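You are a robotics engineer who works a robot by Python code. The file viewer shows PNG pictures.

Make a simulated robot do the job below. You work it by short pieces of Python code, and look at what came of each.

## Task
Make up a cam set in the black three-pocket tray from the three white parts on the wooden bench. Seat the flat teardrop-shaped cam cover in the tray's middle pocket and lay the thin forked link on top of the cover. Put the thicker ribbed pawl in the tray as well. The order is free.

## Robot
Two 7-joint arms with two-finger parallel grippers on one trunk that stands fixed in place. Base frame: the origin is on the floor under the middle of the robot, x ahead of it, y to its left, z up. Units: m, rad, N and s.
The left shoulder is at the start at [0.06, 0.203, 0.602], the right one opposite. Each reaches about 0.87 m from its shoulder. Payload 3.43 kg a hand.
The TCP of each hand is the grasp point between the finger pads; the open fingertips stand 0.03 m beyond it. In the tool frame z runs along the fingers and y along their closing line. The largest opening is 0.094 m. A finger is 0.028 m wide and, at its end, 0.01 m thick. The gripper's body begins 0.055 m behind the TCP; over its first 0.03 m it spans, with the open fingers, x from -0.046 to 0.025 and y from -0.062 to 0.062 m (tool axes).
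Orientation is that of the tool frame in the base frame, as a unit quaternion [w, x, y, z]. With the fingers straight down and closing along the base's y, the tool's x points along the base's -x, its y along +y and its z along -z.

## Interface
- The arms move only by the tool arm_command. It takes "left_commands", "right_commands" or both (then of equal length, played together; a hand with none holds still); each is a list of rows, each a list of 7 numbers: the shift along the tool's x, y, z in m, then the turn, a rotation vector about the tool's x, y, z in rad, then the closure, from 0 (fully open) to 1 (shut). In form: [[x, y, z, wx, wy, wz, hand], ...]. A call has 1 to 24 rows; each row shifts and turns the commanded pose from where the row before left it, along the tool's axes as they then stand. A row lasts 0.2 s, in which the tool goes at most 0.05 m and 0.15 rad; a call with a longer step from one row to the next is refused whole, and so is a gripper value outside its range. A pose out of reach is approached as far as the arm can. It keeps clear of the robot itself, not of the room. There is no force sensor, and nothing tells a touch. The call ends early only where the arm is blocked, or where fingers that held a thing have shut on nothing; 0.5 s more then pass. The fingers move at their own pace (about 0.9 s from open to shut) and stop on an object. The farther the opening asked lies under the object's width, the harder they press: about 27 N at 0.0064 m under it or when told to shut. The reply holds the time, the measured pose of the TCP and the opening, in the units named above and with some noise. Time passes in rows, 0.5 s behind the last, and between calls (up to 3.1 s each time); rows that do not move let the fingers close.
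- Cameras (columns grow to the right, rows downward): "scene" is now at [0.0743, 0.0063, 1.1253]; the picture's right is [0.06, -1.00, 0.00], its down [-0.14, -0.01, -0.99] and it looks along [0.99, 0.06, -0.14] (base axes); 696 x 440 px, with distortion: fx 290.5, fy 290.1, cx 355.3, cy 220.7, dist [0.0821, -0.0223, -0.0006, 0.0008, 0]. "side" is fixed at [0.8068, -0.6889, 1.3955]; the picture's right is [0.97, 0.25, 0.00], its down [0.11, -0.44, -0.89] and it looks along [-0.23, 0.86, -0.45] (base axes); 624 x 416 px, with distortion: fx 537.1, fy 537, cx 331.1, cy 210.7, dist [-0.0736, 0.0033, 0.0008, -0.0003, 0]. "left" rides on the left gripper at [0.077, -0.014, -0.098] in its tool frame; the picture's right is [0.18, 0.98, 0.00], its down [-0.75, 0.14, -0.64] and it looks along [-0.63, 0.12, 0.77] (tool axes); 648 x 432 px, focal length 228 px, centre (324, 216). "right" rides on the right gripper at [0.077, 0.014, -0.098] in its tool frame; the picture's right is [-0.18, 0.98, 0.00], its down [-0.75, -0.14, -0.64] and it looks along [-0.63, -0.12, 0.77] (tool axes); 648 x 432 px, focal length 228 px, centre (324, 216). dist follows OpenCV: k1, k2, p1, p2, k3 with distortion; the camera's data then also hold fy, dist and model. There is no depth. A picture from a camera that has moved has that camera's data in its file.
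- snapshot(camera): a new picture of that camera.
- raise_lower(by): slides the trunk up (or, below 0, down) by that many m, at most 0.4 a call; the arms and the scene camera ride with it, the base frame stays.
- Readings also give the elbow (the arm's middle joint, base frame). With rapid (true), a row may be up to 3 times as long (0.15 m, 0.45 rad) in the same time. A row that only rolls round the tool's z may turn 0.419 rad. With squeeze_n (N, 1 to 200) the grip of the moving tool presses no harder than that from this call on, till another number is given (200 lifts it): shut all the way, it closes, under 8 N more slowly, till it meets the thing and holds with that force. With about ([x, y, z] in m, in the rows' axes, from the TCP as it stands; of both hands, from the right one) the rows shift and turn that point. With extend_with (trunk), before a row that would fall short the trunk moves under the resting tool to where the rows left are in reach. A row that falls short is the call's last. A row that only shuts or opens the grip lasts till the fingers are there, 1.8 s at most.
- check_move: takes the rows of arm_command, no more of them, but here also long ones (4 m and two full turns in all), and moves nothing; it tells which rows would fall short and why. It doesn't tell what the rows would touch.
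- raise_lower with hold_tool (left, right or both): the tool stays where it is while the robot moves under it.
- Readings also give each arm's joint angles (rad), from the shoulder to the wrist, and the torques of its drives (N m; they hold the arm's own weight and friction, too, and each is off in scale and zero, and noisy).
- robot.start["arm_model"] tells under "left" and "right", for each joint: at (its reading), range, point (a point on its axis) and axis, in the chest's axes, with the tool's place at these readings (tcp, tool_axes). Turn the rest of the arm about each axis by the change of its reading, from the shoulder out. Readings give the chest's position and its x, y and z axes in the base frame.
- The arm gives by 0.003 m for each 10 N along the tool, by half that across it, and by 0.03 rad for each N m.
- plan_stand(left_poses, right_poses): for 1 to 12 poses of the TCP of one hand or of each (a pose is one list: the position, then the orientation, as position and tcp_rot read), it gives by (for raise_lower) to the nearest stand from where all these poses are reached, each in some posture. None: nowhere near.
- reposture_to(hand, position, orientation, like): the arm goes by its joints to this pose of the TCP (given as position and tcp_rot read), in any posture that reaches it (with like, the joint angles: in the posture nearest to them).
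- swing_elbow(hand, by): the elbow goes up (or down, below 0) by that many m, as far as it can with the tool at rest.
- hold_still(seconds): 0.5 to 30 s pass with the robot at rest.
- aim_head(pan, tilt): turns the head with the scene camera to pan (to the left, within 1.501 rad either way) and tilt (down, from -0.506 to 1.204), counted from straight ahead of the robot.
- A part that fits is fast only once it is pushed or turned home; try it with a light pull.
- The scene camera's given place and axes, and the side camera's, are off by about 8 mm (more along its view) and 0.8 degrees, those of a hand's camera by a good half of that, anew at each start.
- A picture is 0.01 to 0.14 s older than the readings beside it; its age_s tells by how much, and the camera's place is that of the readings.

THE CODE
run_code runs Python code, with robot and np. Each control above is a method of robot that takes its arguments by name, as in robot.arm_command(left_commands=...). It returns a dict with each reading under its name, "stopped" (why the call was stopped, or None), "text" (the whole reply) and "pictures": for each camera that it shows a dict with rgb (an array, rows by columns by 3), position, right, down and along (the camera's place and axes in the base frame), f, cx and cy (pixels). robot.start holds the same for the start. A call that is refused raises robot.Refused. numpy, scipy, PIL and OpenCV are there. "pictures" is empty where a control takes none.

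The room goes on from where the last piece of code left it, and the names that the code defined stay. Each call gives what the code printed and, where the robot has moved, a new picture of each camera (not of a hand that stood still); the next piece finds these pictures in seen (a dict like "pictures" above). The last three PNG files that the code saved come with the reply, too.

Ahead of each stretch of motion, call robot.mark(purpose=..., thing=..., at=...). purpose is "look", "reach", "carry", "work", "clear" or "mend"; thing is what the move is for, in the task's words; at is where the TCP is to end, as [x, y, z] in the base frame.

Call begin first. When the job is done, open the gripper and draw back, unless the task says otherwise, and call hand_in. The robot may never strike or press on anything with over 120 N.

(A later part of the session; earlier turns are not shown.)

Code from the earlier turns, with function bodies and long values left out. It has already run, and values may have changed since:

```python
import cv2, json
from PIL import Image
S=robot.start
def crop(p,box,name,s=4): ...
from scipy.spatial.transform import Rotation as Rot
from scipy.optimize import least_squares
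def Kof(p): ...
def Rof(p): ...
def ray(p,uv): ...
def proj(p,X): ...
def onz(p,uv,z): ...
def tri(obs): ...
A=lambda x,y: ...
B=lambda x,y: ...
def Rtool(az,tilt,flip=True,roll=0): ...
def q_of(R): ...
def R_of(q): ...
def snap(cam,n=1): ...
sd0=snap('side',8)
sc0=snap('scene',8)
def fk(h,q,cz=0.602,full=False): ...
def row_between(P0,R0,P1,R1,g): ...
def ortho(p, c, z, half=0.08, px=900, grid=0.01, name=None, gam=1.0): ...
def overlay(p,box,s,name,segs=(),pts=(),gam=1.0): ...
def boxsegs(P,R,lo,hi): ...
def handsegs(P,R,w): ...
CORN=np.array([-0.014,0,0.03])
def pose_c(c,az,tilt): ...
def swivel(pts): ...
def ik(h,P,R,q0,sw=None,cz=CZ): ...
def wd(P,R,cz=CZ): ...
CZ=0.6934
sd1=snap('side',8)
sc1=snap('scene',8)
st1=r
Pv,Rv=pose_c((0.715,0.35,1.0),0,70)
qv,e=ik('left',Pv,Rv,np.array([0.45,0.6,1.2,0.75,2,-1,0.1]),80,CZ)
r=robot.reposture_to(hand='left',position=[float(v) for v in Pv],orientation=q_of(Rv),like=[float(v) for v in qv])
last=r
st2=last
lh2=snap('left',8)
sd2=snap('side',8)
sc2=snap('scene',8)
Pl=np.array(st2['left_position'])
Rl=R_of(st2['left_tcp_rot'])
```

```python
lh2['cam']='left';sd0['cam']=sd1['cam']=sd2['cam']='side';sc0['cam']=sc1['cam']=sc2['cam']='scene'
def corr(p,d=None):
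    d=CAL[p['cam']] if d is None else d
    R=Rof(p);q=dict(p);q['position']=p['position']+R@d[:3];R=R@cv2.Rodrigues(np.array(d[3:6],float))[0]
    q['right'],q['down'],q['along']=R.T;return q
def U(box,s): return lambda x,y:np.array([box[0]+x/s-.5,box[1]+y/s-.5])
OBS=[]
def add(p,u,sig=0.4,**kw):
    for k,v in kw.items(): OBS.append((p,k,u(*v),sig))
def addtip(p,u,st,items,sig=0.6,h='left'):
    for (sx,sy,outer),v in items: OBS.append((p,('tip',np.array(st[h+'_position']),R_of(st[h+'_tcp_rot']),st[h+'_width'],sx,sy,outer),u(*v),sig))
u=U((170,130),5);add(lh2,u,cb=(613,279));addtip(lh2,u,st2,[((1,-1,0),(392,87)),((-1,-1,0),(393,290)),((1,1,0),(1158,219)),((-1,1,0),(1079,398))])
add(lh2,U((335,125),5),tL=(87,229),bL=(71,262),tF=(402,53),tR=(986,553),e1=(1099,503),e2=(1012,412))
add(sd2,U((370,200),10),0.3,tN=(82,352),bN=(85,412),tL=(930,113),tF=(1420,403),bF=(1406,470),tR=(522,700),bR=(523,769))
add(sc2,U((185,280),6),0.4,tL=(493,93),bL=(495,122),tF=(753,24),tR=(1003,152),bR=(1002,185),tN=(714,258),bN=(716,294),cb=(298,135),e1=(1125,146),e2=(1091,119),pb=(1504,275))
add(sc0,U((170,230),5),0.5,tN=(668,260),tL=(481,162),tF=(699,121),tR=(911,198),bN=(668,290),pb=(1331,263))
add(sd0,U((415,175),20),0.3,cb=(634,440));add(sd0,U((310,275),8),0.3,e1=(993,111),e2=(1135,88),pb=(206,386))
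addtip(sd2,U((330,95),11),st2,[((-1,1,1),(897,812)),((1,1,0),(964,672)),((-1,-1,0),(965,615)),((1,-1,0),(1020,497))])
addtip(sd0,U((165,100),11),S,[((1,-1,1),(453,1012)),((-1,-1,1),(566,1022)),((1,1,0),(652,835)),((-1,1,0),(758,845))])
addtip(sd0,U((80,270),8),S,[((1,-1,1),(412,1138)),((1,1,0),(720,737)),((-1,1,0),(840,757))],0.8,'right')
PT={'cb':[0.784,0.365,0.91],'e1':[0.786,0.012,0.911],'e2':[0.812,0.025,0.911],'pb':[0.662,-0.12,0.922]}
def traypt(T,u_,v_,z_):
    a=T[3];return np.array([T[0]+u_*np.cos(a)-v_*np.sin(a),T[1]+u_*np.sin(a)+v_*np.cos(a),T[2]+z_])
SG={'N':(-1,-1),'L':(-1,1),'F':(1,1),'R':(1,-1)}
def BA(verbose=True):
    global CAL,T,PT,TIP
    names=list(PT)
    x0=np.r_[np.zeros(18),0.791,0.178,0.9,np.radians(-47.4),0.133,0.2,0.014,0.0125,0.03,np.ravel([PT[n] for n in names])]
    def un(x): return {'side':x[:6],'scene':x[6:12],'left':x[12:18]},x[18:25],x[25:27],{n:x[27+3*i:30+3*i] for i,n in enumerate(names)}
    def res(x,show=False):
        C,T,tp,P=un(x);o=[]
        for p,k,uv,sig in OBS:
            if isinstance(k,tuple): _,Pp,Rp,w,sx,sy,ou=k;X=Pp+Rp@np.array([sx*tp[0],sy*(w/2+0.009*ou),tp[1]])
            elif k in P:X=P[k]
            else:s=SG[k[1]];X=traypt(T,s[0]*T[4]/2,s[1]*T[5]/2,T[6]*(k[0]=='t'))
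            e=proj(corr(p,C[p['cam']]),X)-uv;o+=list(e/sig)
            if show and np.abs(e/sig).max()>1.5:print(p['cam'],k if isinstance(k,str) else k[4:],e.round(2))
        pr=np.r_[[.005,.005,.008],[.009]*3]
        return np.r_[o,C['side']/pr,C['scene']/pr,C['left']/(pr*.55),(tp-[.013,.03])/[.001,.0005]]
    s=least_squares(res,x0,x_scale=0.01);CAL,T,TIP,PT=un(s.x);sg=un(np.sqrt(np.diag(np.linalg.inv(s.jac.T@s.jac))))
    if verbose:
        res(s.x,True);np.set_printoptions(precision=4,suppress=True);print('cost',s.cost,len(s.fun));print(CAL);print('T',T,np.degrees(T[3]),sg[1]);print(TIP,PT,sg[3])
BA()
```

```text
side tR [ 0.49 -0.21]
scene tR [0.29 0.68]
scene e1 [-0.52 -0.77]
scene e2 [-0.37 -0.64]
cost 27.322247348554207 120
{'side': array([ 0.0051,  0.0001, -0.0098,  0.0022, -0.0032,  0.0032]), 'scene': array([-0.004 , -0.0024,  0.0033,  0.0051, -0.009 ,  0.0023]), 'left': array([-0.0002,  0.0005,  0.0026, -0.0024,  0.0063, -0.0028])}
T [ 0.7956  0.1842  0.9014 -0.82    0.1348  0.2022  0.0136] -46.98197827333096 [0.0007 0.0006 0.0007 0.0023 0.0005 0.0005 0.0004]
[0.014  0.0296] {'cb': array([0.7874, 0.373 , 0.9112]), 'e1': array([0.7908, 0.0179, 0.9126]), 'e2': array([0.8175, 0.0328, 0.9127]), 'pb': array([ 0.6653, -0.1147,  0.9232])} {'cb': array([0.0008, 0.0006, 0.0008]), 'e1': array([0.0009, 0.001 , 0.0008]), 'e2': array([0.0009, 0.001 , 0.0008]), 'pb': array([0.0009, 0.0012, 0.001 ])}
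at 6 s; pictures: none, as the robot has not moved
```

```python
def ortho2(p,c,ang,z,hu=0.08,hv=0.05,ppm=8000,grid=0.01,gam=1.0,polys=()):
    # picture right = +u (direction ang), up = +v
    W=int(2*hu*ppm);H=int(2*hv*ppm);a=np.radians(ang)
    jj,ii=np.meshgrid(np.arange(W),np.arange(H));uu=jj/ppm-hu;vv=hv-ii/ppm
    X=np.stack([c[0]+uu*np.cos(a)-vv*np.sin(a),c[1]+uu*np.sin(a)+vv*np.cos(a),np.full(ii.shape,z)],-1).reshape(-1,3)
    Xc=(X-p['position'])@Rof(p);x=Xc[:,0]/Xc[:,2];y=Xc[:,1]/Xc[:,2]
    k=np.array(p.get('dist',np.zeros(5)));r2=x*x+y*y;f=1+k[0]*r2+k[1]*r2*r2
    xd=x*f+2*k[2]*x*y+k[3]*(r2+2*x*x);yd=y*f+k[2]*(r2+2*y*y)+2*k[3]*x*y
    K=Kof(p);mu=(K[0,0]*xd+K[0,2]).reshape(H,W).astype(np.float32);mv=(K[1,1]*yd+K[1,2]).reshape(H,W).astype(np.float32)
    im=cv2.remap(np.array(p['rgb'],np.float32),mu,mv,cv2.INTER_CUBIC).clip(0,255)
    im=(255*(im/255)**gam).astype(np.uint8).copy();ov=im.copy()
    for g in range(-int(hu/grid),int(hu/grid)+1):j=int(round((g*grid+hu)*ppm));cv2.line(ov,(j,0),(j,H),(0,120,255),1+(g==0))
    for g in range(-int(hv/grid),int(hv/grid)+1):i=int(round((hv-g*grid)*ppm));cv2.line(ov,(0,i),(W,i),(0,120,255),1+(g==0))
    im=cv2.addWeighted(im,0.7,ov,0.3,0)
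    for g in range(-int(hu/grid),int(hu/grid)+1):cv2.putText(im,str(int(round(g*grid*1000))),(int((g*grid+hu)*ppm)+2,12),0,0.4,(255,0,0),1)
    for g in range(-int(hv/grid),int(hv/grid)+1):cv2.putText(im,str(int(round(g*grid*1000))),(2,int((hv-g*grid)*ppm)-2),0,0.4,(255,0,0),1)
    for pl in polys:
        pl=np.array(pl);cv2.polylines(im,[np.round(np.c_[(pl[:,0]+hu)*ppm,(hv-pl[:,1])*ppm]).astype(np.int32)],True,(255,0,0),1,cv2.LINE_AA)
    return im
def save(name,*ims): Image.fromarray(np.vstack(ims)).save(name)
ZB=T[2]
save('a.png',*[ortho2(corr(p),PT['cb'],-53.6,ZB+0.006,0.095,0.035,7000,gam=2) for p in (lh2,sd2,sc2)])
save('b.png',*[ortho2(corr(p),T[:2],np.degrees(T[3]),ZB+T[6],0.08,0.045,7000,gam=.5) for p in (lh2,sd2)])
save('c.png',*[ortho2(corr(p),PT['e1']+[0.05*np.cos(T[3]),0.05*np.sin(T[3]),0],np.degrees(T[3]),PT['e1'][2],0.08,0.045,7000,gam=2) for p in (lh2,sd2)])
```

```text
at 6 s; pictures: a.png, b.png, c.png
```

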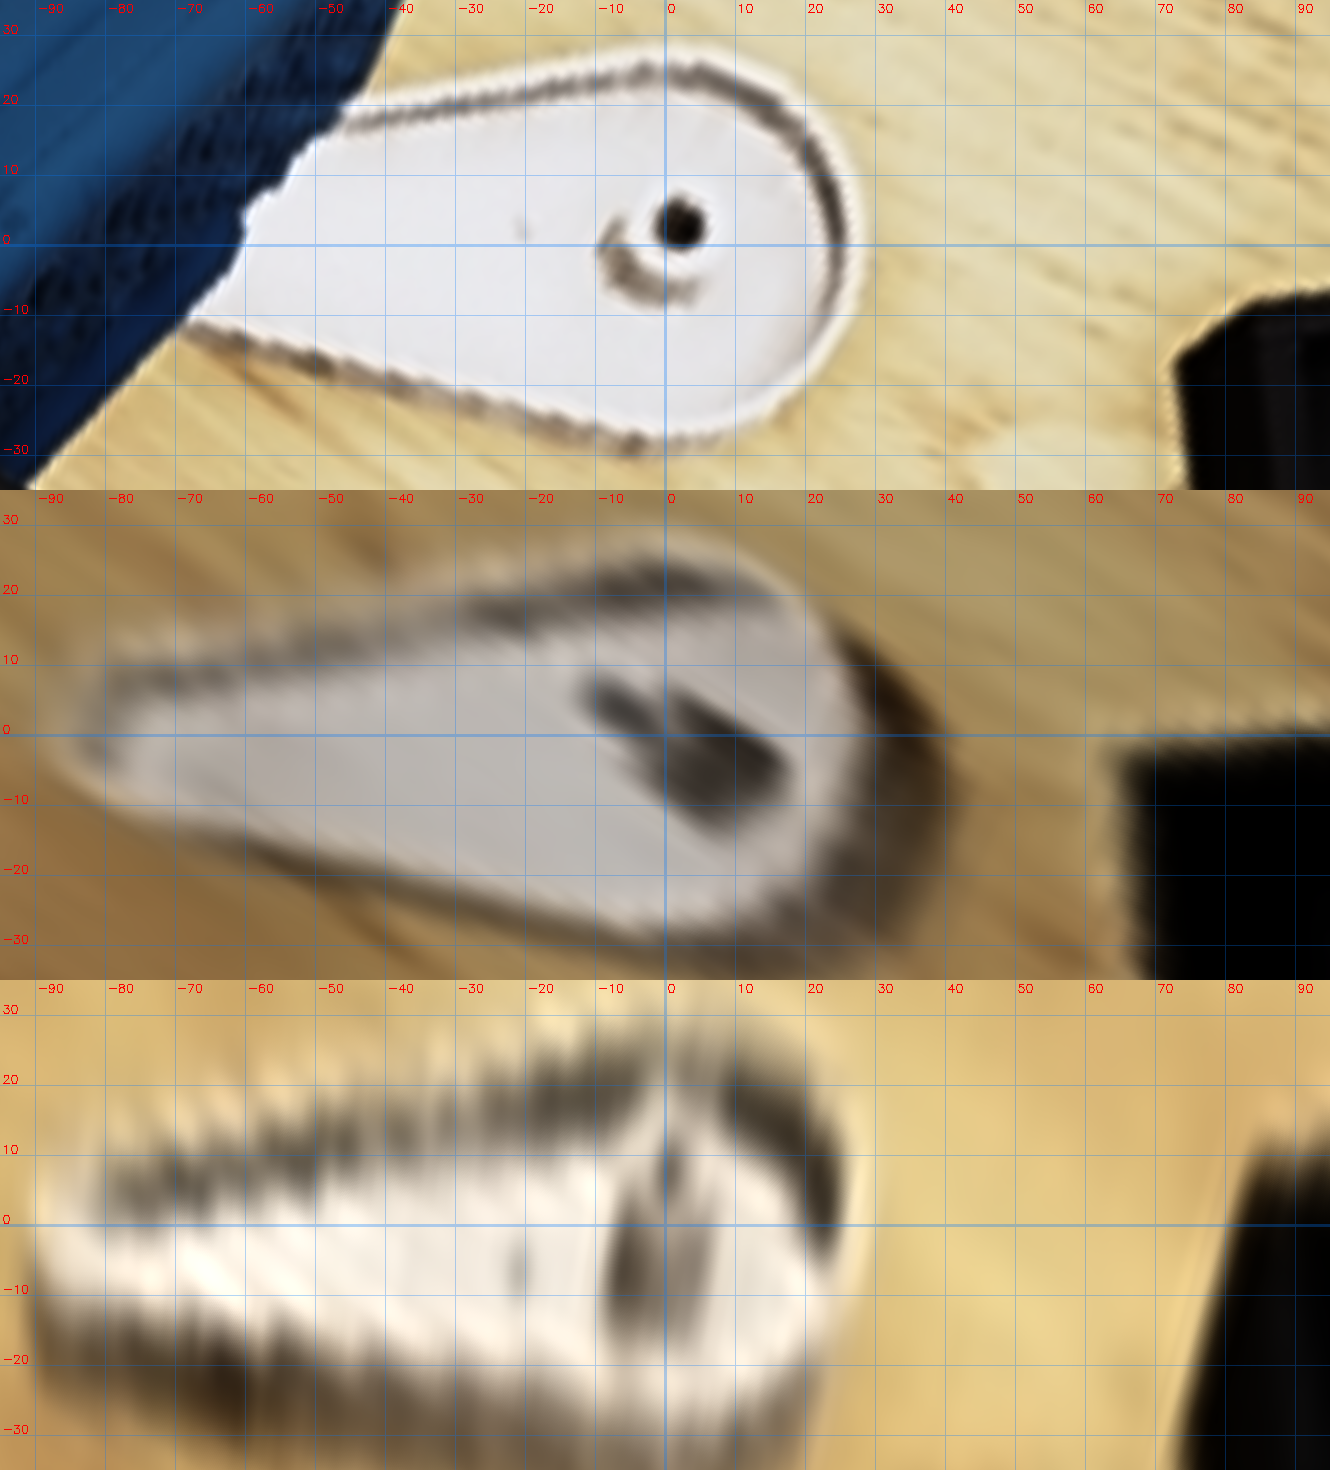

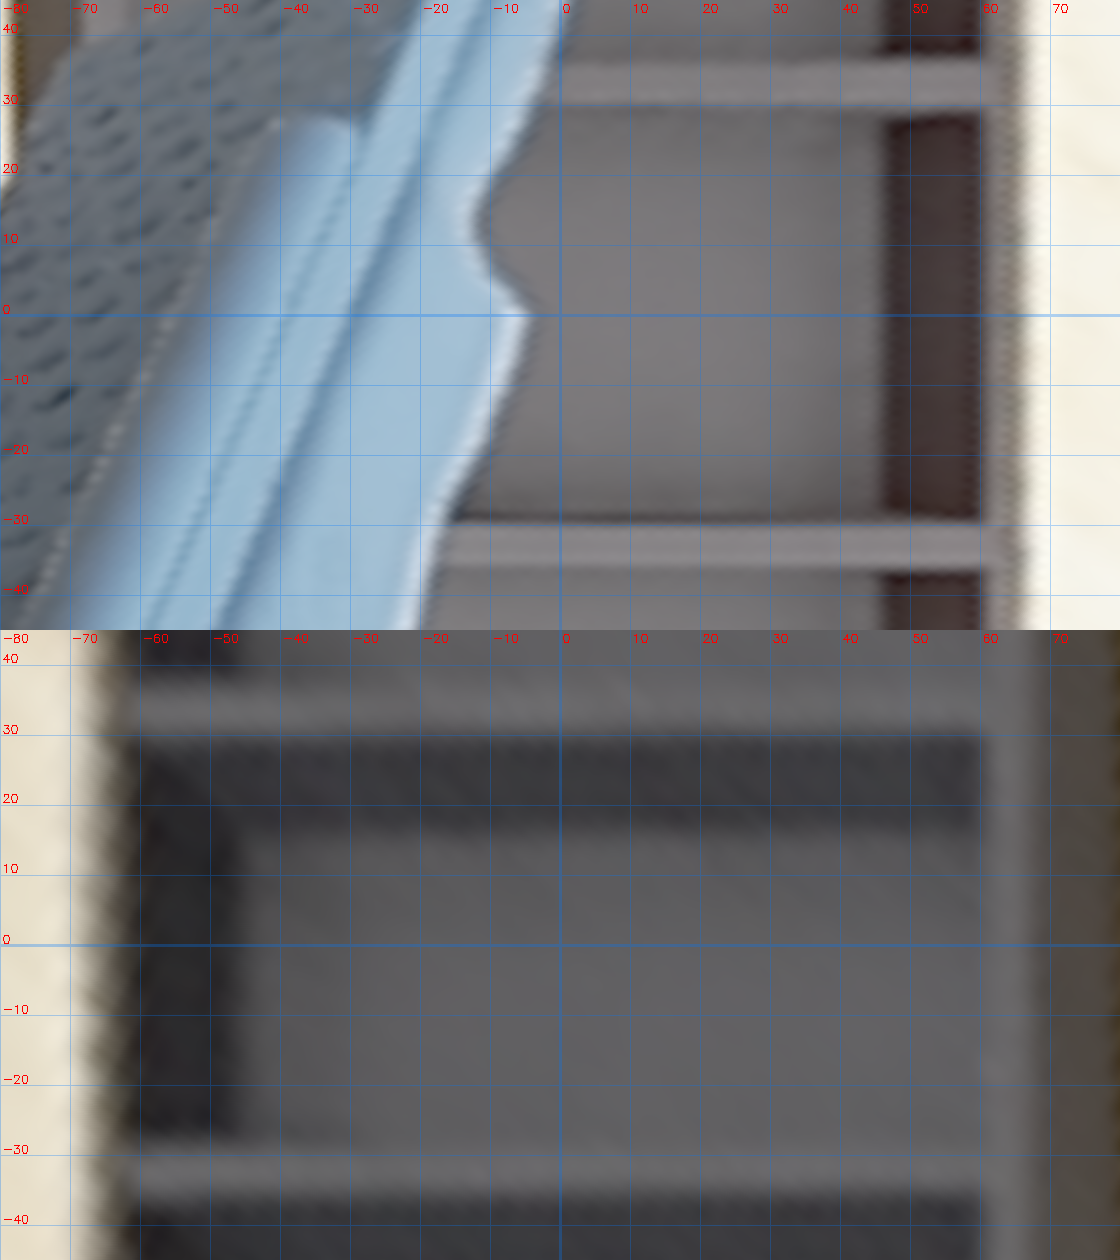

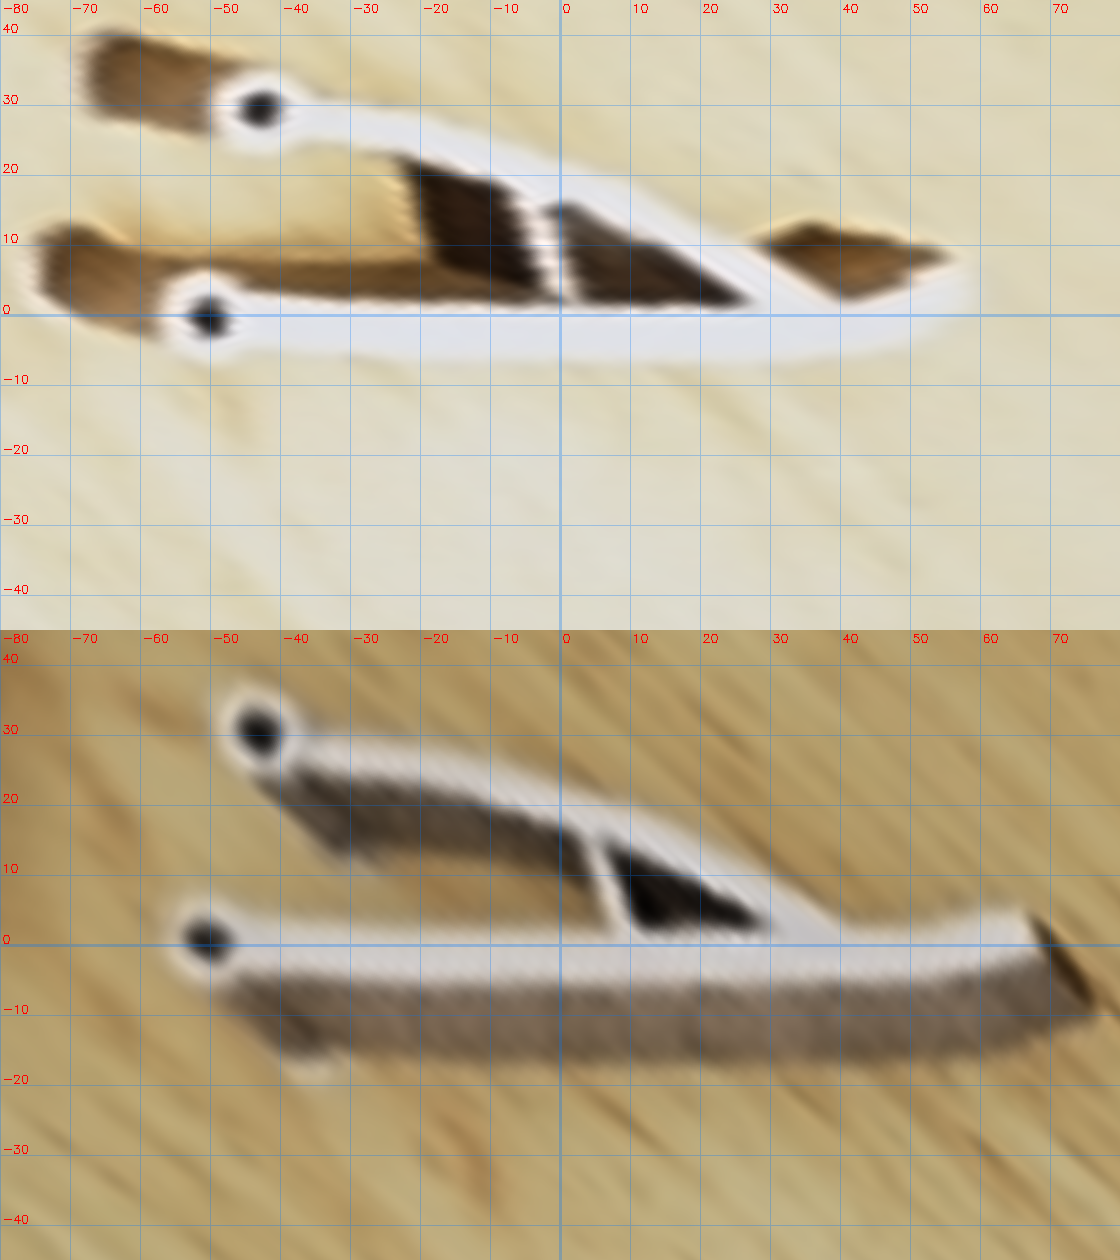

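```python
def chk(way,st=None):
    st=st or last;P=np.array(st['left_position']);R=R_of(st['left_tcp_rot']);rows=[]
    for w in way:
        P1,R1=pose_c(*w) if len(w)==3 else w;rows.append(row_between(P,R,P1,R1,0));P,R=P1,R1
    return robot.check_move(left_commands=rows)['text']
CZ=0.694
for a0,a1 in ((-8,-8),(-8,-4),(-8,-1),(-4,3),(0,7)):
    way=[((0.775,0.375,0.93),a0,63),((0.789,0.373,0.905),a0,62.5),((0.785,0.36,0.925),a0,62.5),((0.818,0.162,0.925),a1,62.5),((0.818,0.162,0.908),a1,62.5)]
    print(a0,a1,[round(wd(*pose_c(*w),CZ),4) for w in way],chk(way)[:400])
    for sw in (-27,-60,-90):
        q=np.array(last['left_joint angles']);o=[]
        for w in way:q,e=ik('left',*pose_c(*w),q,sw,CZ);o.append(round(q[6],2))
        print('   ',sw,o,q.round(2))
for a1 in (5,12,20):
    way=[((0.70,0.1,0.96),-35,67),((0.665,-0.115,0.915),-68,67),((0.70,0.0,0.94),-25,67),((0.77,0.115,0.935),a1,67),((0.77,0.115,0.918),a1,67)]
    print(a1,[round(wd(*pose_c(*w),CZ),4) for w in way],chk(way)[:400])
    for sw in (-27,-60,-90):
        q=np.array(last['left_joint angles']);o=[]
        for w in way:q,e=ik('left',*pose_c(*w),q,sw,CZ);o.append(round(q[6],2))
        print('   ',sw,o,q.round(2))
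```

```text
-8 -8 [np.float64(0.6544), np.float64(0.6534), np.float64(0.6569), np.float64(0.6576), np.float64(0.6487)] every row is in reach
    -27 [np.float64(2.39), np.float64(2.37), np.float64(2.45), np.float64(2.84), np.float64(2.76)] [-0.52  0.9  -1.04  0.64  0.76  0.77  2.76]
    -60 [np.float64(2.36), np.float64(2.34), np.float64(2.41), np.float64(2.75), np.float64(2.64)] [-0.57  1.06 -1.62  0.64  1.39  0.93  2.64]
    -90 [np.float64(2.41), np.float64(2.39), np.float64(2.45), np.float64(2.75), np.float64(2.65)] [-0.52  1.21 -2.1   0.64  1.88  1.1   2.65]
-8 -4 [np.float64(0.6544), np.float64(0.6534), np.float64(0.6569), np.float64(0.6567), np.float64(0.6478)] every row is in reach
    -27 [np.float64(2.39), np.float64(2.37), np.float64(2.45), np.float64(2.95), np.float64(2.88)] [-0.55  0.9  -1.04  0.65  0.65  0.73  2.88]
    -60 [np.float64(2.36), np.float64(2.34), np.float64(2.41), np.float64(2.84), np.float64(2.73)] [-0.6   1.07 -1.61  0.65  1.29  0.89  2.73]
    -90 [np.float64(2.41), np.float64(2.39), np.float64(2.45), np.float64(2.82), np.float64(2.73)] [-0.55  1.22 -2.09  0.65  1.79  1.06  2.73]
-8 -1 [np.float64(0.6544), np.float64(0.6534), np.float64(0.6569), np.float64(0.6569), np.float64(0.6479)] every row is in reach
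    -27 [np.float64(2.39), np.float64(2.37), np.float64(2.45), np.float64(3.04), np.float64(2.98)] [-0.56  0.91 -1.03  0.65  0.56  0.72  2.98]
    -60 [np.float64(2.36), np.float64(2.34), np.float64(2.41), np.float64(2.92), np.float64(2.82)] [-0.61  1.08 -1.61  0.65  1.22  0.87  2.82]
    -90 [np.float64(2.41), np.float64(2.39), np.float64(2.45), np.float64(2.89), np.float64(2.8)] [-0.57  1.23 -2.09  0.65  1.72  1.04  2.8 ]
-4 3 [np.float64(0.6489), np.float64(0.6481), np.float64(0.6518), np.float64(0.658), np.float64(0.6491)] every row is in reach
    -27 [np.float64(2.43), np.float64(2.41), np.float64(2.49), np.float64(3.18), np.float64(3.13)] [-0.57  0.92 -1.02  0.63  0.42  0.72  3.13]
    -60 [np.float64(2.38), np.float64(2.36), np.float64(2.43), np.float64(3.04), np.float64(2.94)] [-0.62  1.08 -1.6   0.63  1.1   0.85  2.94]
    -90 [np.float64(2.44), np.float64(2.42), np.float64(2.48), np.float64(3.0), np.float64(2.9)] [-0.58  1.23 -2.08  0.63  1.63  1.01  2.9 ]
0 7 [np.float64(0.6446), np.float64(0.6437), np.float64(0.6478), np.float64(0.6603), np.float64(0.6514)] left hand would fall short: row 4 (row 4: joint 7 at its end (1 is at the shoulder); short by 0.014 m and 0.017 rad; another posture of the arm reaches the last pose; with extend_with the robot looks for a place from which the rows are in reach)
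    -27 [np.float64(2.5), np.float64(2.48), np.float64(2.55), np.float64(3.31), np.float64(3.28)] [-0.57  0.94 -1.    0.6   0.29  0.74  3.28]
    -60 [np.float64(2.43), np.float64(2.41), np.float64(2.48), np.float64(3.18), np.float64(3.08)] [-0.63  1.09 -1.58  0.6   0.98  0.85  3.08]
    -90 [np.float64(2.47), np.float64(2.46), np.float64(2.52), np.float64(3.13), np.float64(3.02)] [-0.58  1.23 -2.07  0.6   1.52  1.    3.02]
5 [np.float64(0.5949), np.float64(0.6288), np.float64(0.5785), np.float64(0.6147), np.float64(0.6053)] every row is in reach
    -27 [np.float64(1.99), np.float64(1.86), np.float64(2.29), np.float64(3.28), np.float64(3.26)] [-0.92  0.83 -1.16  1.06  0.28  0.47  3.26]
    -60 [np.float64(2.01), np.float64(1.91), np.float64(2.21), np.float64(2.9), np.float64(2.84)] [-0.97  1.1  -1.69  1.06  1.14  0.67  2.84]
    -90 [np.float64(2.15), np.float64(2.05), np.float64(2.3), np.float64(2.82), np.float64(2.77)] [-0.88  1.34 -2.12  1.06  1.63  0.94  2.77]
12 [np.float64(0.5949), np.float64(0.6288), np.float64(0.5785), np.float64(0.6227), np.float64(0.6134)] left hand would fall short: row 4 (row 4: joint 7 at its end (1 is at the shoulder); short by 0.005 m and 0.017 rad; another posture of the arm reaches the last pose; with extend_with the robot looks for a place from which the rows are in reach)
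    -27 [np.float64(1.99), np.float64(1.86), np.float64(2.29), np.float64(3.59), np.float64(3.61)] [-0.91  0.86 -1.11  1.   -0.03  0.54  3.61]
    -60 [np.float64(2.01), np.float64(1.91), np.float64(2.21), np.float64(3.19), np.float64(3.15)] [-0.97  1.11 -1.66  1.    0.85  0.66  3.15]
    -90 [np.float64(2.15), np.float64(2.05), np.float64(2.3), np.float64(3.04), np.float64(2.99)] [-0.89  1.34 -2.1   1.    1.42  0.89  2.99]
20 [np.float64(0.5949), np.float64(0.6288), np.float64(0.5785), np.float64(0.6359), np.float64(0.6268)] left hand would fall short: row 4, 5 (row 4: joint 7 at its end (1 is at the shoulder); short by 0.027 m and 0.157 rad; another posture of the arm reaches the last pose; with extend_with the robot looks for a place from which the rows are in reach)
    -27 [np.float64(1.99), np.float64(1.86), np.float64(2.29), np.float64(3.84), np.float64(3.88)] [-0.87  0.9  -1.05  0.89 -0.28  0.69  3.88]
    -60 [np.float64(2.01), np.float64(1.91), np.float64(2.21), np.float64(3.51), np.float64(3.49)] [-0.94  1.13 -1.61  0.89  0.54  0.72  3.49]
    -90 [np.float64(2.15), np.float64(2.05), np.float64(2.3), np.float64(3.32), np.float64(3.28)] [-0.88  1.34 -2.07  0.89  1.16  0.9   3.28]
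at 6 s; pictures: scene, side
```

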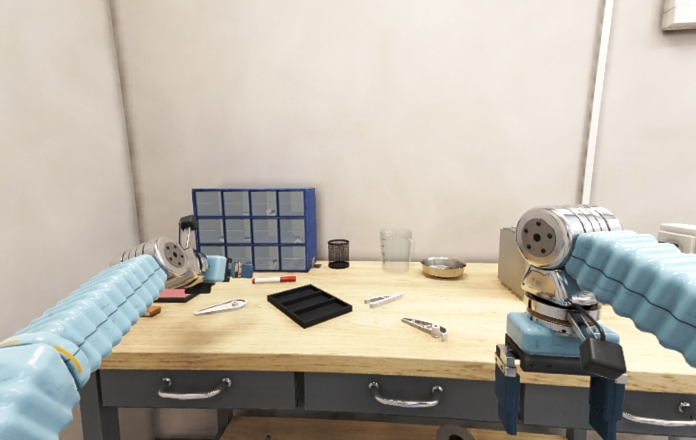

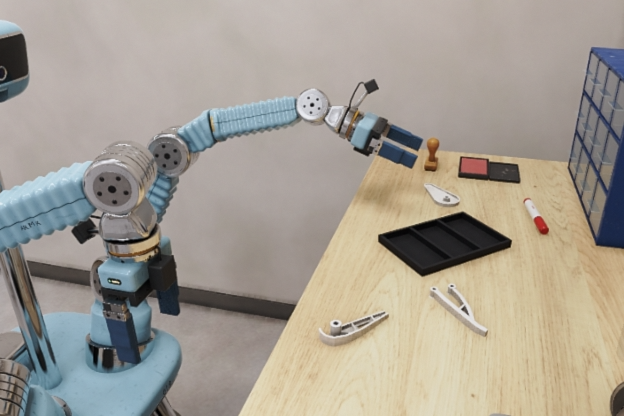

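```python
from scipy.interpolate import PchipInterpolator
CMD={'w':np.array([0.715,0.35,1.0,0,70.]),'g':0.0}
def gw(w): return float(1-w/0.094)
def plan(way,g=None,v=0.035,n=None,hold=0):
    # way: lists of x,y,z of the lower fingertip corner, azimuth, tilt; one smooth path through them
    W=np.vstack([CMD['w']]+[np.array(w,float) for w in way])
    seg=[]
    for a,b in zip(W[:-1],W[1:]):
        Pa,Ra=pose_c(a[:3],a[3],a[4]);Pb,Rb=pose_c(b[:3],b[3],b[4])
        seg.append(max(np.linalg.norm(Pb-Pa),Rot.from_matrix(Ra.T@Rb).magnitude()/3,1e-5))
    s=np.r_[0,np.cumsum(seg)];f=PchipInterpolator(s,W)
    n=n or max(2,int(np.ceil(s[-1]/v*np.pi/2)))
    pts=f(s[-1]*(1-np.cos(np.linspace(0,np.pi,n+1)))/2);g=CMD['g'] if g is None else g
    Q=[pose_c(p[:3],p[3],p[4]) for p in pts]
    rows=[row_between(*a,*b,g) for a,b in zip(Q[:-1],Q[1:])]+[[0,0,0,0,0,0,g]]*hold
    return rows,pts,max(wd(*q,CZ) for q in Q)
def corner(st):
    R=R_of(st['left_tcp_rot']);z=R[:,2]
    return np.r_[np.array(st['left_position'])+R@CORN,np.degrees(np.arctan2(z[1],z[0])),np.degrees(np.arccos(-z[2])),np.degrees(np.arcsin(R[2,1]))]
def report():
    print('stopped',last['stopped'],'| cmd',CMD['w'],'| meas',corner(last),'| width',last['left_width'],'| q',last['left_joint angles'],'| tau',last['left_joint torques'],'| chest',last['chest position'])
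def go(way,g=None,v=0.035,n=None,hold=0,**kw):
    global last
    rows,pts,m=plan(way,g,v,n,hold)
    t=robot.check_move(left_commands=rows)['text']
    assert t.startswith('every row'),t
    last=robot.arm_command(left_commands=rows,**kw);CMD['w']=pts[-1].copy();CMD['g']=rows[-1][6]
    print(len(rows),'rows, wrist',round(m,4));report()
    extra=[l for l in last['text'].split('\n') if not l.startswith(('time_s','left_','right_','trunk','chest','head'))]
    if extra:print(extra)
def mark(purpose,thing,w): robot.mark(purpose=purpose,thing=thing,at=[float(x) for x in pose_c(w[:3],w[3],w[4])[0]])
mark('reach','cam cover',[0.789,0.373,0.905,-7,62.5])
go([[0.780,0.374,0.921,-7,62.5]],g=gw(0.023),v=0.03)
```

```text
6 rows, wrist 0.6534
stopped None | cmd [ 0.78   0.374  0.921 -7.    62.5  ] | meas [ 0.78    0.3734  0.9222 -6.8897 62.5476  0.1601] | width 0.0228 | q [-0.047, 0.67, -0.51, 0.576, 0.538, 0.873, 2.531] | tau [-6.0, -17.72, -0.02, -6.9, 0.36, -0.58, 0.0] | chest [0.0011, -0.0004, 0.6941]
["left joints allow a turn about the tool's z of: [5.76, -0.524]"]
at 9 s; pictures: scene, left, side
```

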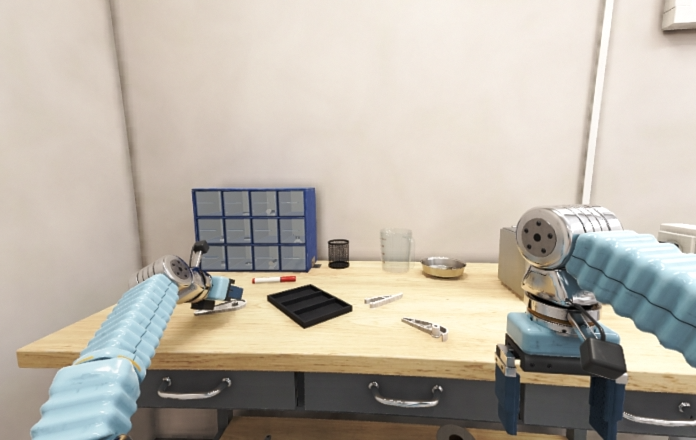

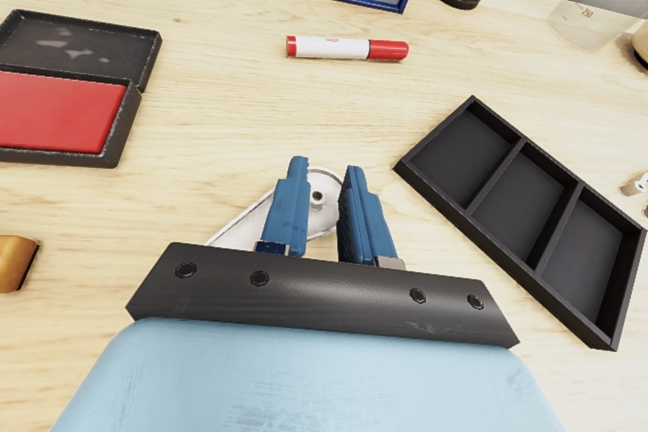

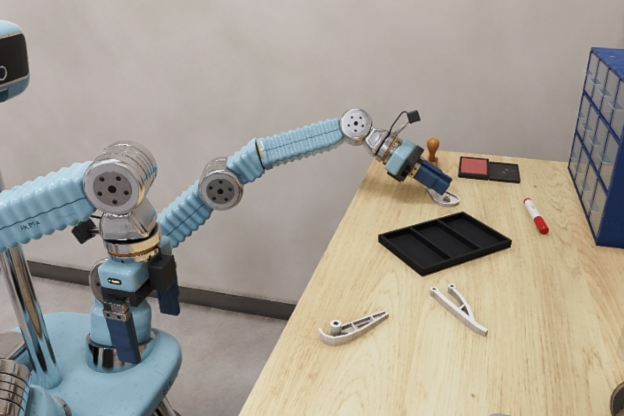

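```python
def snapc(cam,n=8):
    p=snap(cam,n);p['cam']=cam;return p
# tool pose from the hand camera's given pose (averaged)
Rc_t=Rl.T@Rof(lh2);pc_t=Rl.T@(lh2['position']-Pl)
print(pc_t,Rc_t.T)
for stx in (S,st1,st2,last):
    if 'left' in stx['pictures']:
        Rx=R_of(stx['left_tcp_rot']);px=stx['pictures']['left'];print(Rx.T@(px['position']-stx['left_position']),(Rx.T@Rof(px)).T.ravel())
st3=last
lh3=snapc('left');sd3=snapc('side');sc3=snapc('scene')
print(lh3['position'],st3['pictures']['left']['position'],[robot.snapshot(camera='left')['pictures']['left']['position'] for i in range(3)])
def traysegs():
    o=[]
    for z in (0,T[6]):
        c=[traypt(T,a*T[4]/2,b*T[5]/2,z) for a,b in SG.values()];o+=[(c[i],c[(i+1)%4]) for i in range(4)]
    return o
P3=np.array(st3['left_position']);R3=R_of(st3['left_tcp_rot'])
overlay(corr(lh3),(260,140,400,260),10,'a.png',pts=[PT['cb']],gam=.7)
overlay(corr(lh3),(385,85,648,360),5,'b.png',gam=.6)
overlay(corr(sd3),(380,135,480,215),14,'c.png',pts=[PT['cb']],gam=.7)
```

```text
[ 0.0773 -0.0152 -0.0982] [[ 0.1861  0.9825 -0.0029]
 [-0.7534  0.1408 -0.6423]
 [-0.6307  0.1217  0.7665]]
[ 0.0762 -0.0144 -0.0978] [ 0.1845  0.9828 -0.0008 -0.7522  0.1406 -0.6438 -0.6326  0.1194  0.7652]
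Traceback (most recent call last):
  File "code20", line 12, in <module>
    print(lh3['position'],st3['pictures']['left']['position'],[robot.snapshot(camera='left')['pictures']['left']['position'] for i in range(3)])
                          ~~~~~~~~~~~~~~~^^^^^^^^
KeyError: 'left'
at 9 s; pictures: none, as the robot has not moved
```

```python
rs=[robot.snapshot(camera='left') for i in range(3)];print(rs[0].keys(),[x['pictures']['left']['position'] for x in rs],seen['left']['position'])
P3=np.array(st3['left_position']);R3=R_of(st3['left_tcp_rot'])
print(R3.T@(lh3['position']-P3),(R3.T@Rof(lh3)).T)
def traysegs():
    o=[]
    for z in (0,T[6]):
        c=[traypt(T,a*T[4]/2,b*T[5]/2,z) for a,b in SG.values()];o+=[(c[i],c[(i+1)%4]) for i in range(4)]
    return o
overlay(corr(lh3),(260,140,400,260),10,'a.png',pts=[PT['cb']],gam=.7)
overlay(corr(lh3),(385,85,648,360),5,'b.png',gam=.6)
overlay(corr(sd3),(380,135,480,215),14,'c.png',pts=[PT['cb']],gam=.7)
```

```text
dict_keys(['stopped', 'text', 'taken', 'pictures']) [array([0.7106, 0.3976, 1.0611]), array([0.7106, 0.3976, 1.0611]), array([0.7106, 0.3976, 1.0611])] [0.7106 0.3976 1.0611]
[ 0.0762 -0.0154 -0.0977] [[ 0.1836  0.983  -0.0015]
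 [-0.754   0.1398 -0.6418]
 [-0.6307  0.1189  0.7669]]
at 9 s; pictures: a.png, b.png, c.png
```

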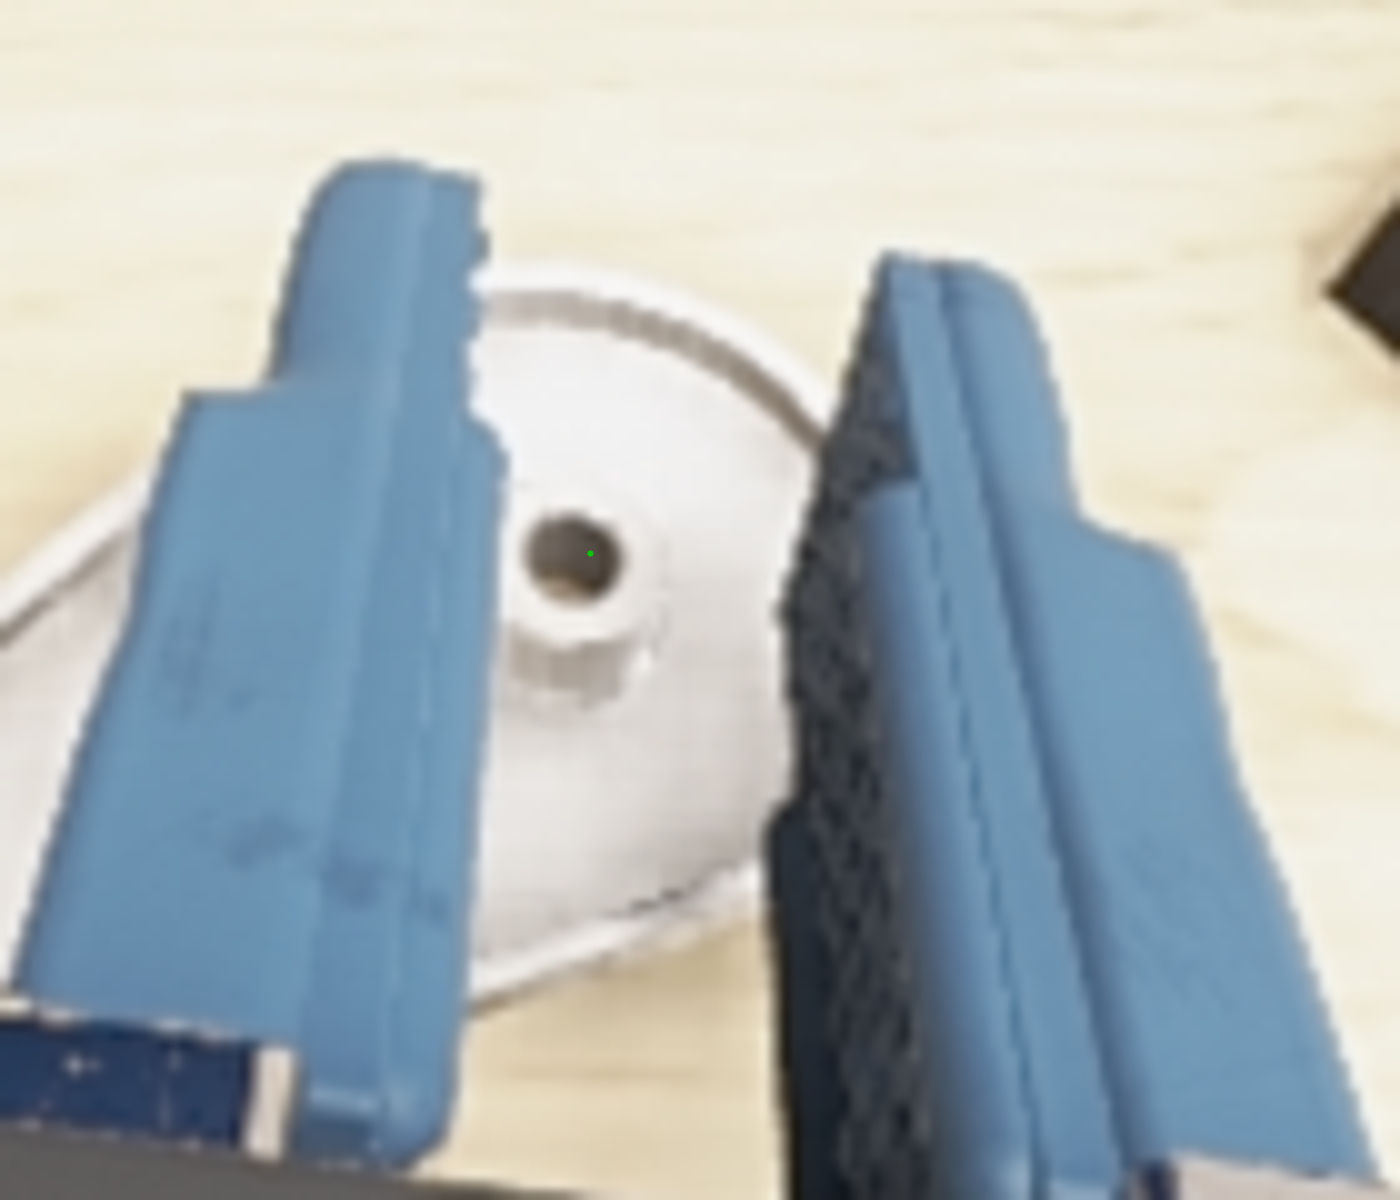

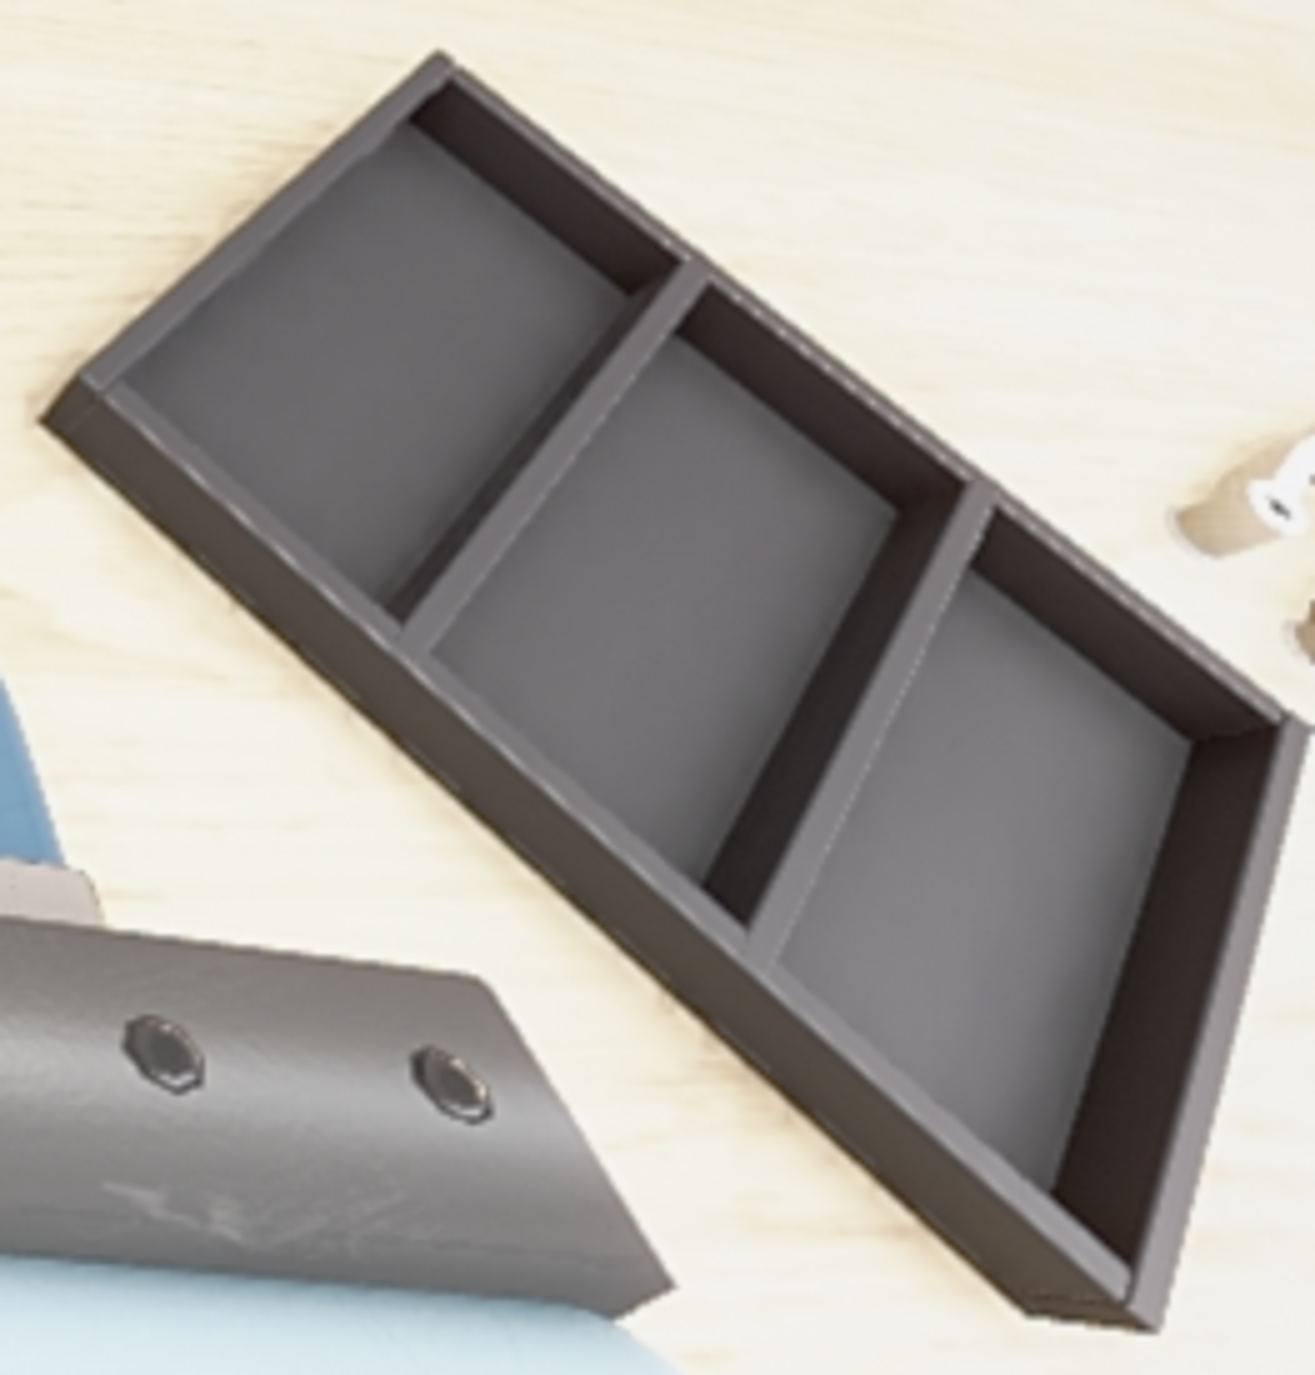

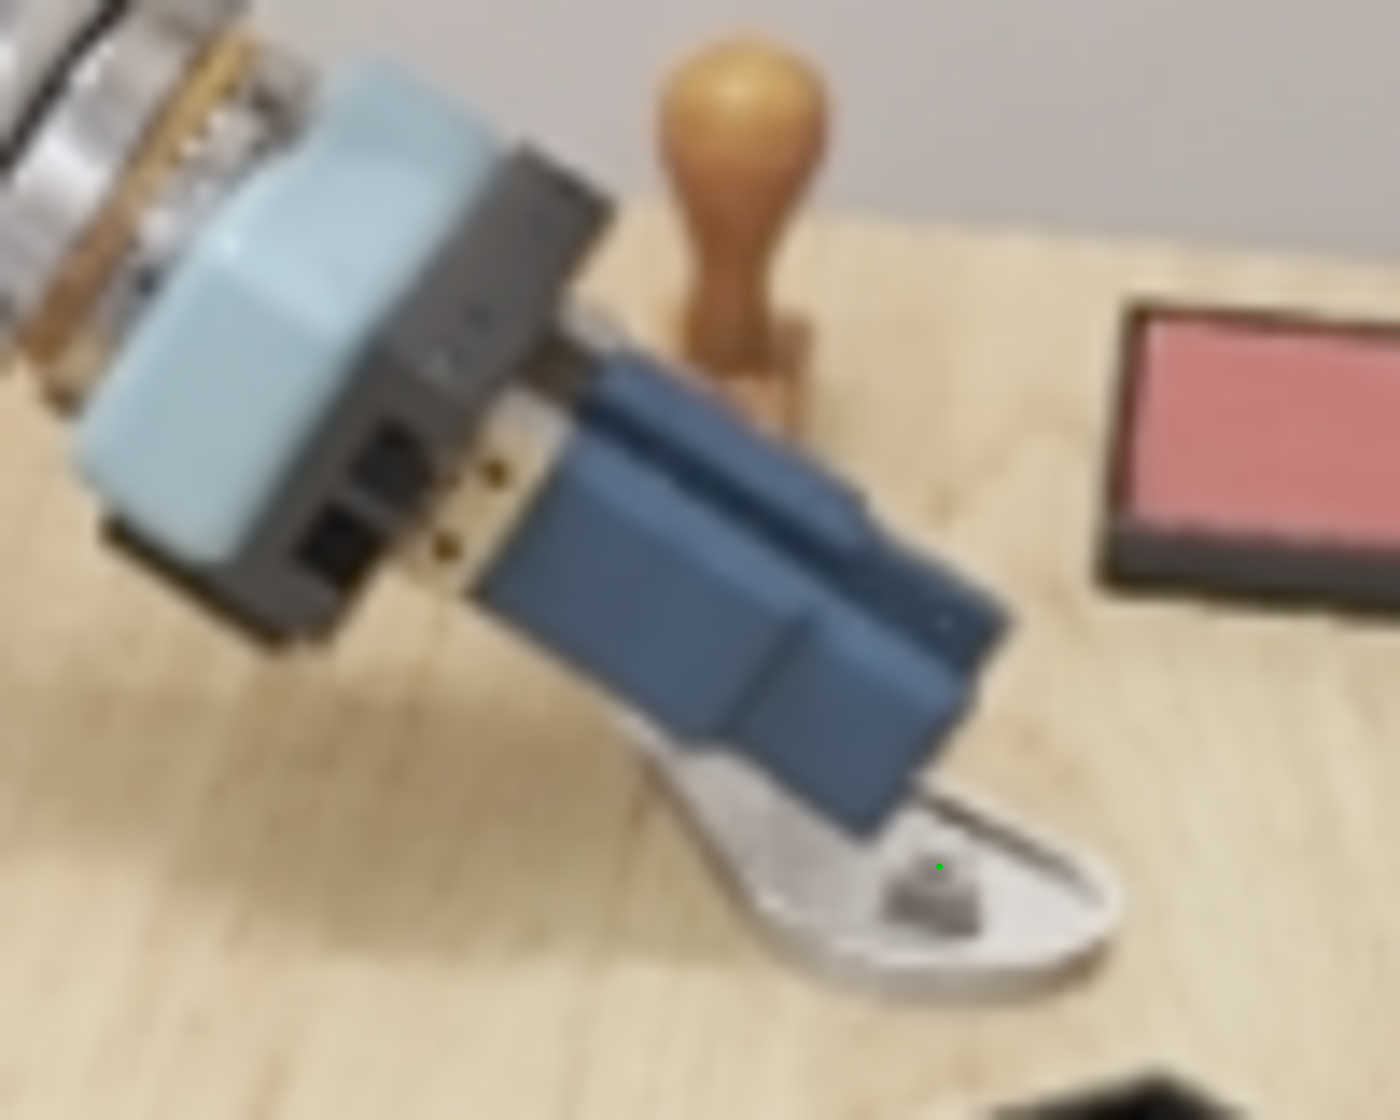

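```python
pc_t=np.array([0.0766,-0.0143,-0.0978]);a_=np.array([-0.6312,0.1182,0.7665]);a_/=np.linalg.norm(a_);r_=np.array([0.184,0.9829,0]);r_-=a_*(a_@r_);r_/=np.linalg.norm(r_)
Rc_t=np.c_[r_,np.cross(a_,r_),a_]
def st_cam(p,w):
    R=Rof(p)@Rc_t.T;return {'left_position':p['position']-R@pc_t,'left_tcp_rot':q_of(R),'left_width':w}
s3=st_cam(lh3,st3['left_width']);s2=st_cam(lh2,0.094)
print(corner(s3),corner(s2))
for i,o in enumerate(OBS):
    if isinstance(o[1],tuple) and (o[0] is lh2 or o[0] is sd2):
        OBS[i]=(o[0],('tip',s2['left_position'],R_of(s2['left_tcp_rot']))+o[1][3:],o[2],o[3])
u=U((260,140),10);add(lh3,u,0.3,cb=(574,559));addtip(lh3,u,s3,[((1,-1,0),(483,174)),((1,1,0),(882,248)),((-1,1,0),(778,620))])
add(lh3,U((385,85),5),0.5,tL=(80,372),bL=(35,419),tF=(441,45),tR=(1312,724),tN=(1160,1334),bN=(1027,1318),e2=(1278,509))
addtip(sd3,U((380,135),14),s3,[((-1,1,1),(866,845)),((1,-1,0),(1017,622))])
BA();ZB=T[2]
def teardrop(c,ang,R=0.0275,r=0.011,L=0.078):
    t=np.linspace(0,2*np.pi,80);P=np.r_[np.c_[R*np.cos(t),R*np.sin(t)],np.c_[r*np.cos(t)-L,r*np.sin(t)]]
    P=cv2.convexHull(P.astype(np.float32)).reshape(-1,2);a=np.radians(ang)
    return P@np.array([[np.cos(a),np.sin(a)],[-np.sin(a),np.cos(a)]])+c
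save('a.png',*[ortho2(corr(p),PT['cb'],-54.3,ZB+0.006,0.095,0.035,7000,gam=2,polys=[teardrop((0,0),0)]) for p in (lh3,lh2,sd2)])
circ=lambda c,r,z:[(np.array([c[0]+r*np.cos(t),c[1]+r*np.sin(t),z]),np.array([c[0]+r*np.cos(t+.1),c[1]+r*np.sin(t+.1),z])) for t in np.arange(0,6.28,.2)]
cb=PT['cb'];sg=circ(cb,.0065,cb[2])+circ(cb,.0065,ZB+.003)+circ(cb,.0275,ZB)+circ(cb,.0275,ZB+.006)
overlay(corr(lh3),(295,160,345,245),14,'b.png',sg,gam=1.5)
overlay(corr(sd2),(425,185,465,212),30,'c.png',sg,gam=1.5)
```

```text
[ 0.7801  0.3744  0.9219 -6.9738 62.5951  0.1702] [ 0.7155  0.3503  1.0004  0.0284 69.8197 -0.0204]
left (-1, -1, 0) [ 1.25 -0.1 ]
left tL [-0.64 -0.08]
left e2 [-0.88  0.48]
side tR [ 0.51 -0.31]
scene e1 [-0.34 -0.95]
side (1, 1, 0) [ 0.07 -1.42]
side (1, -1, 1) [ 0.42 -1.27]
left (1, -1, 0) [1.48 0.61]
left (1, 1, 0) [-1.46 -0.22]
left (-1, 1, 0) [-1.4  -0.56]
left bL [1.13 0.02]
left tR [1.03 0.19]
left e2 [ 0.89 -0.72]
cost 64.22223954042416 146
{'side': array([ 0.0047,  0.0013, -0.0107,  0.0031, -0.0029,  0.0035]), 'scene': array([-0.0043, -0.0016,  0.0016,  0.0058, -0.0093,  0.0023]), 'left': array([ 0.    , -0.0003,  0.001 , -0.0059,  0.0021, -0.0044])}
T [ 0.7958  0.1853  0.9    -0.8198  0.1351  0.2029  0.0142] -46.970440055953695 [0.0005 0.0004 0.0005 0.002  0.0004 0.0004 0.0002]
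[0.0142 0.0296] {'cb': array([0.7877, 0.3745, 0.9104]), 'e1': array([0.791 , 0.018 , 0.9121]), 'e2': array([0.8176, 0.0335, 0.9113]), 'pb': array([ 0.6651, -0.1145,  0.9223])} {'cb': array([0.0006, 0.0003, 0.0007]), 'e1': array([0.0008, 0.0007, 0.0006]), 'e2': array([0.0007, 0.0007, 0.0006]), 'pb': array([0.0009, 0.001 , 0.0009])}
at 9 s; pictures: a.png, b.png, c.png
```

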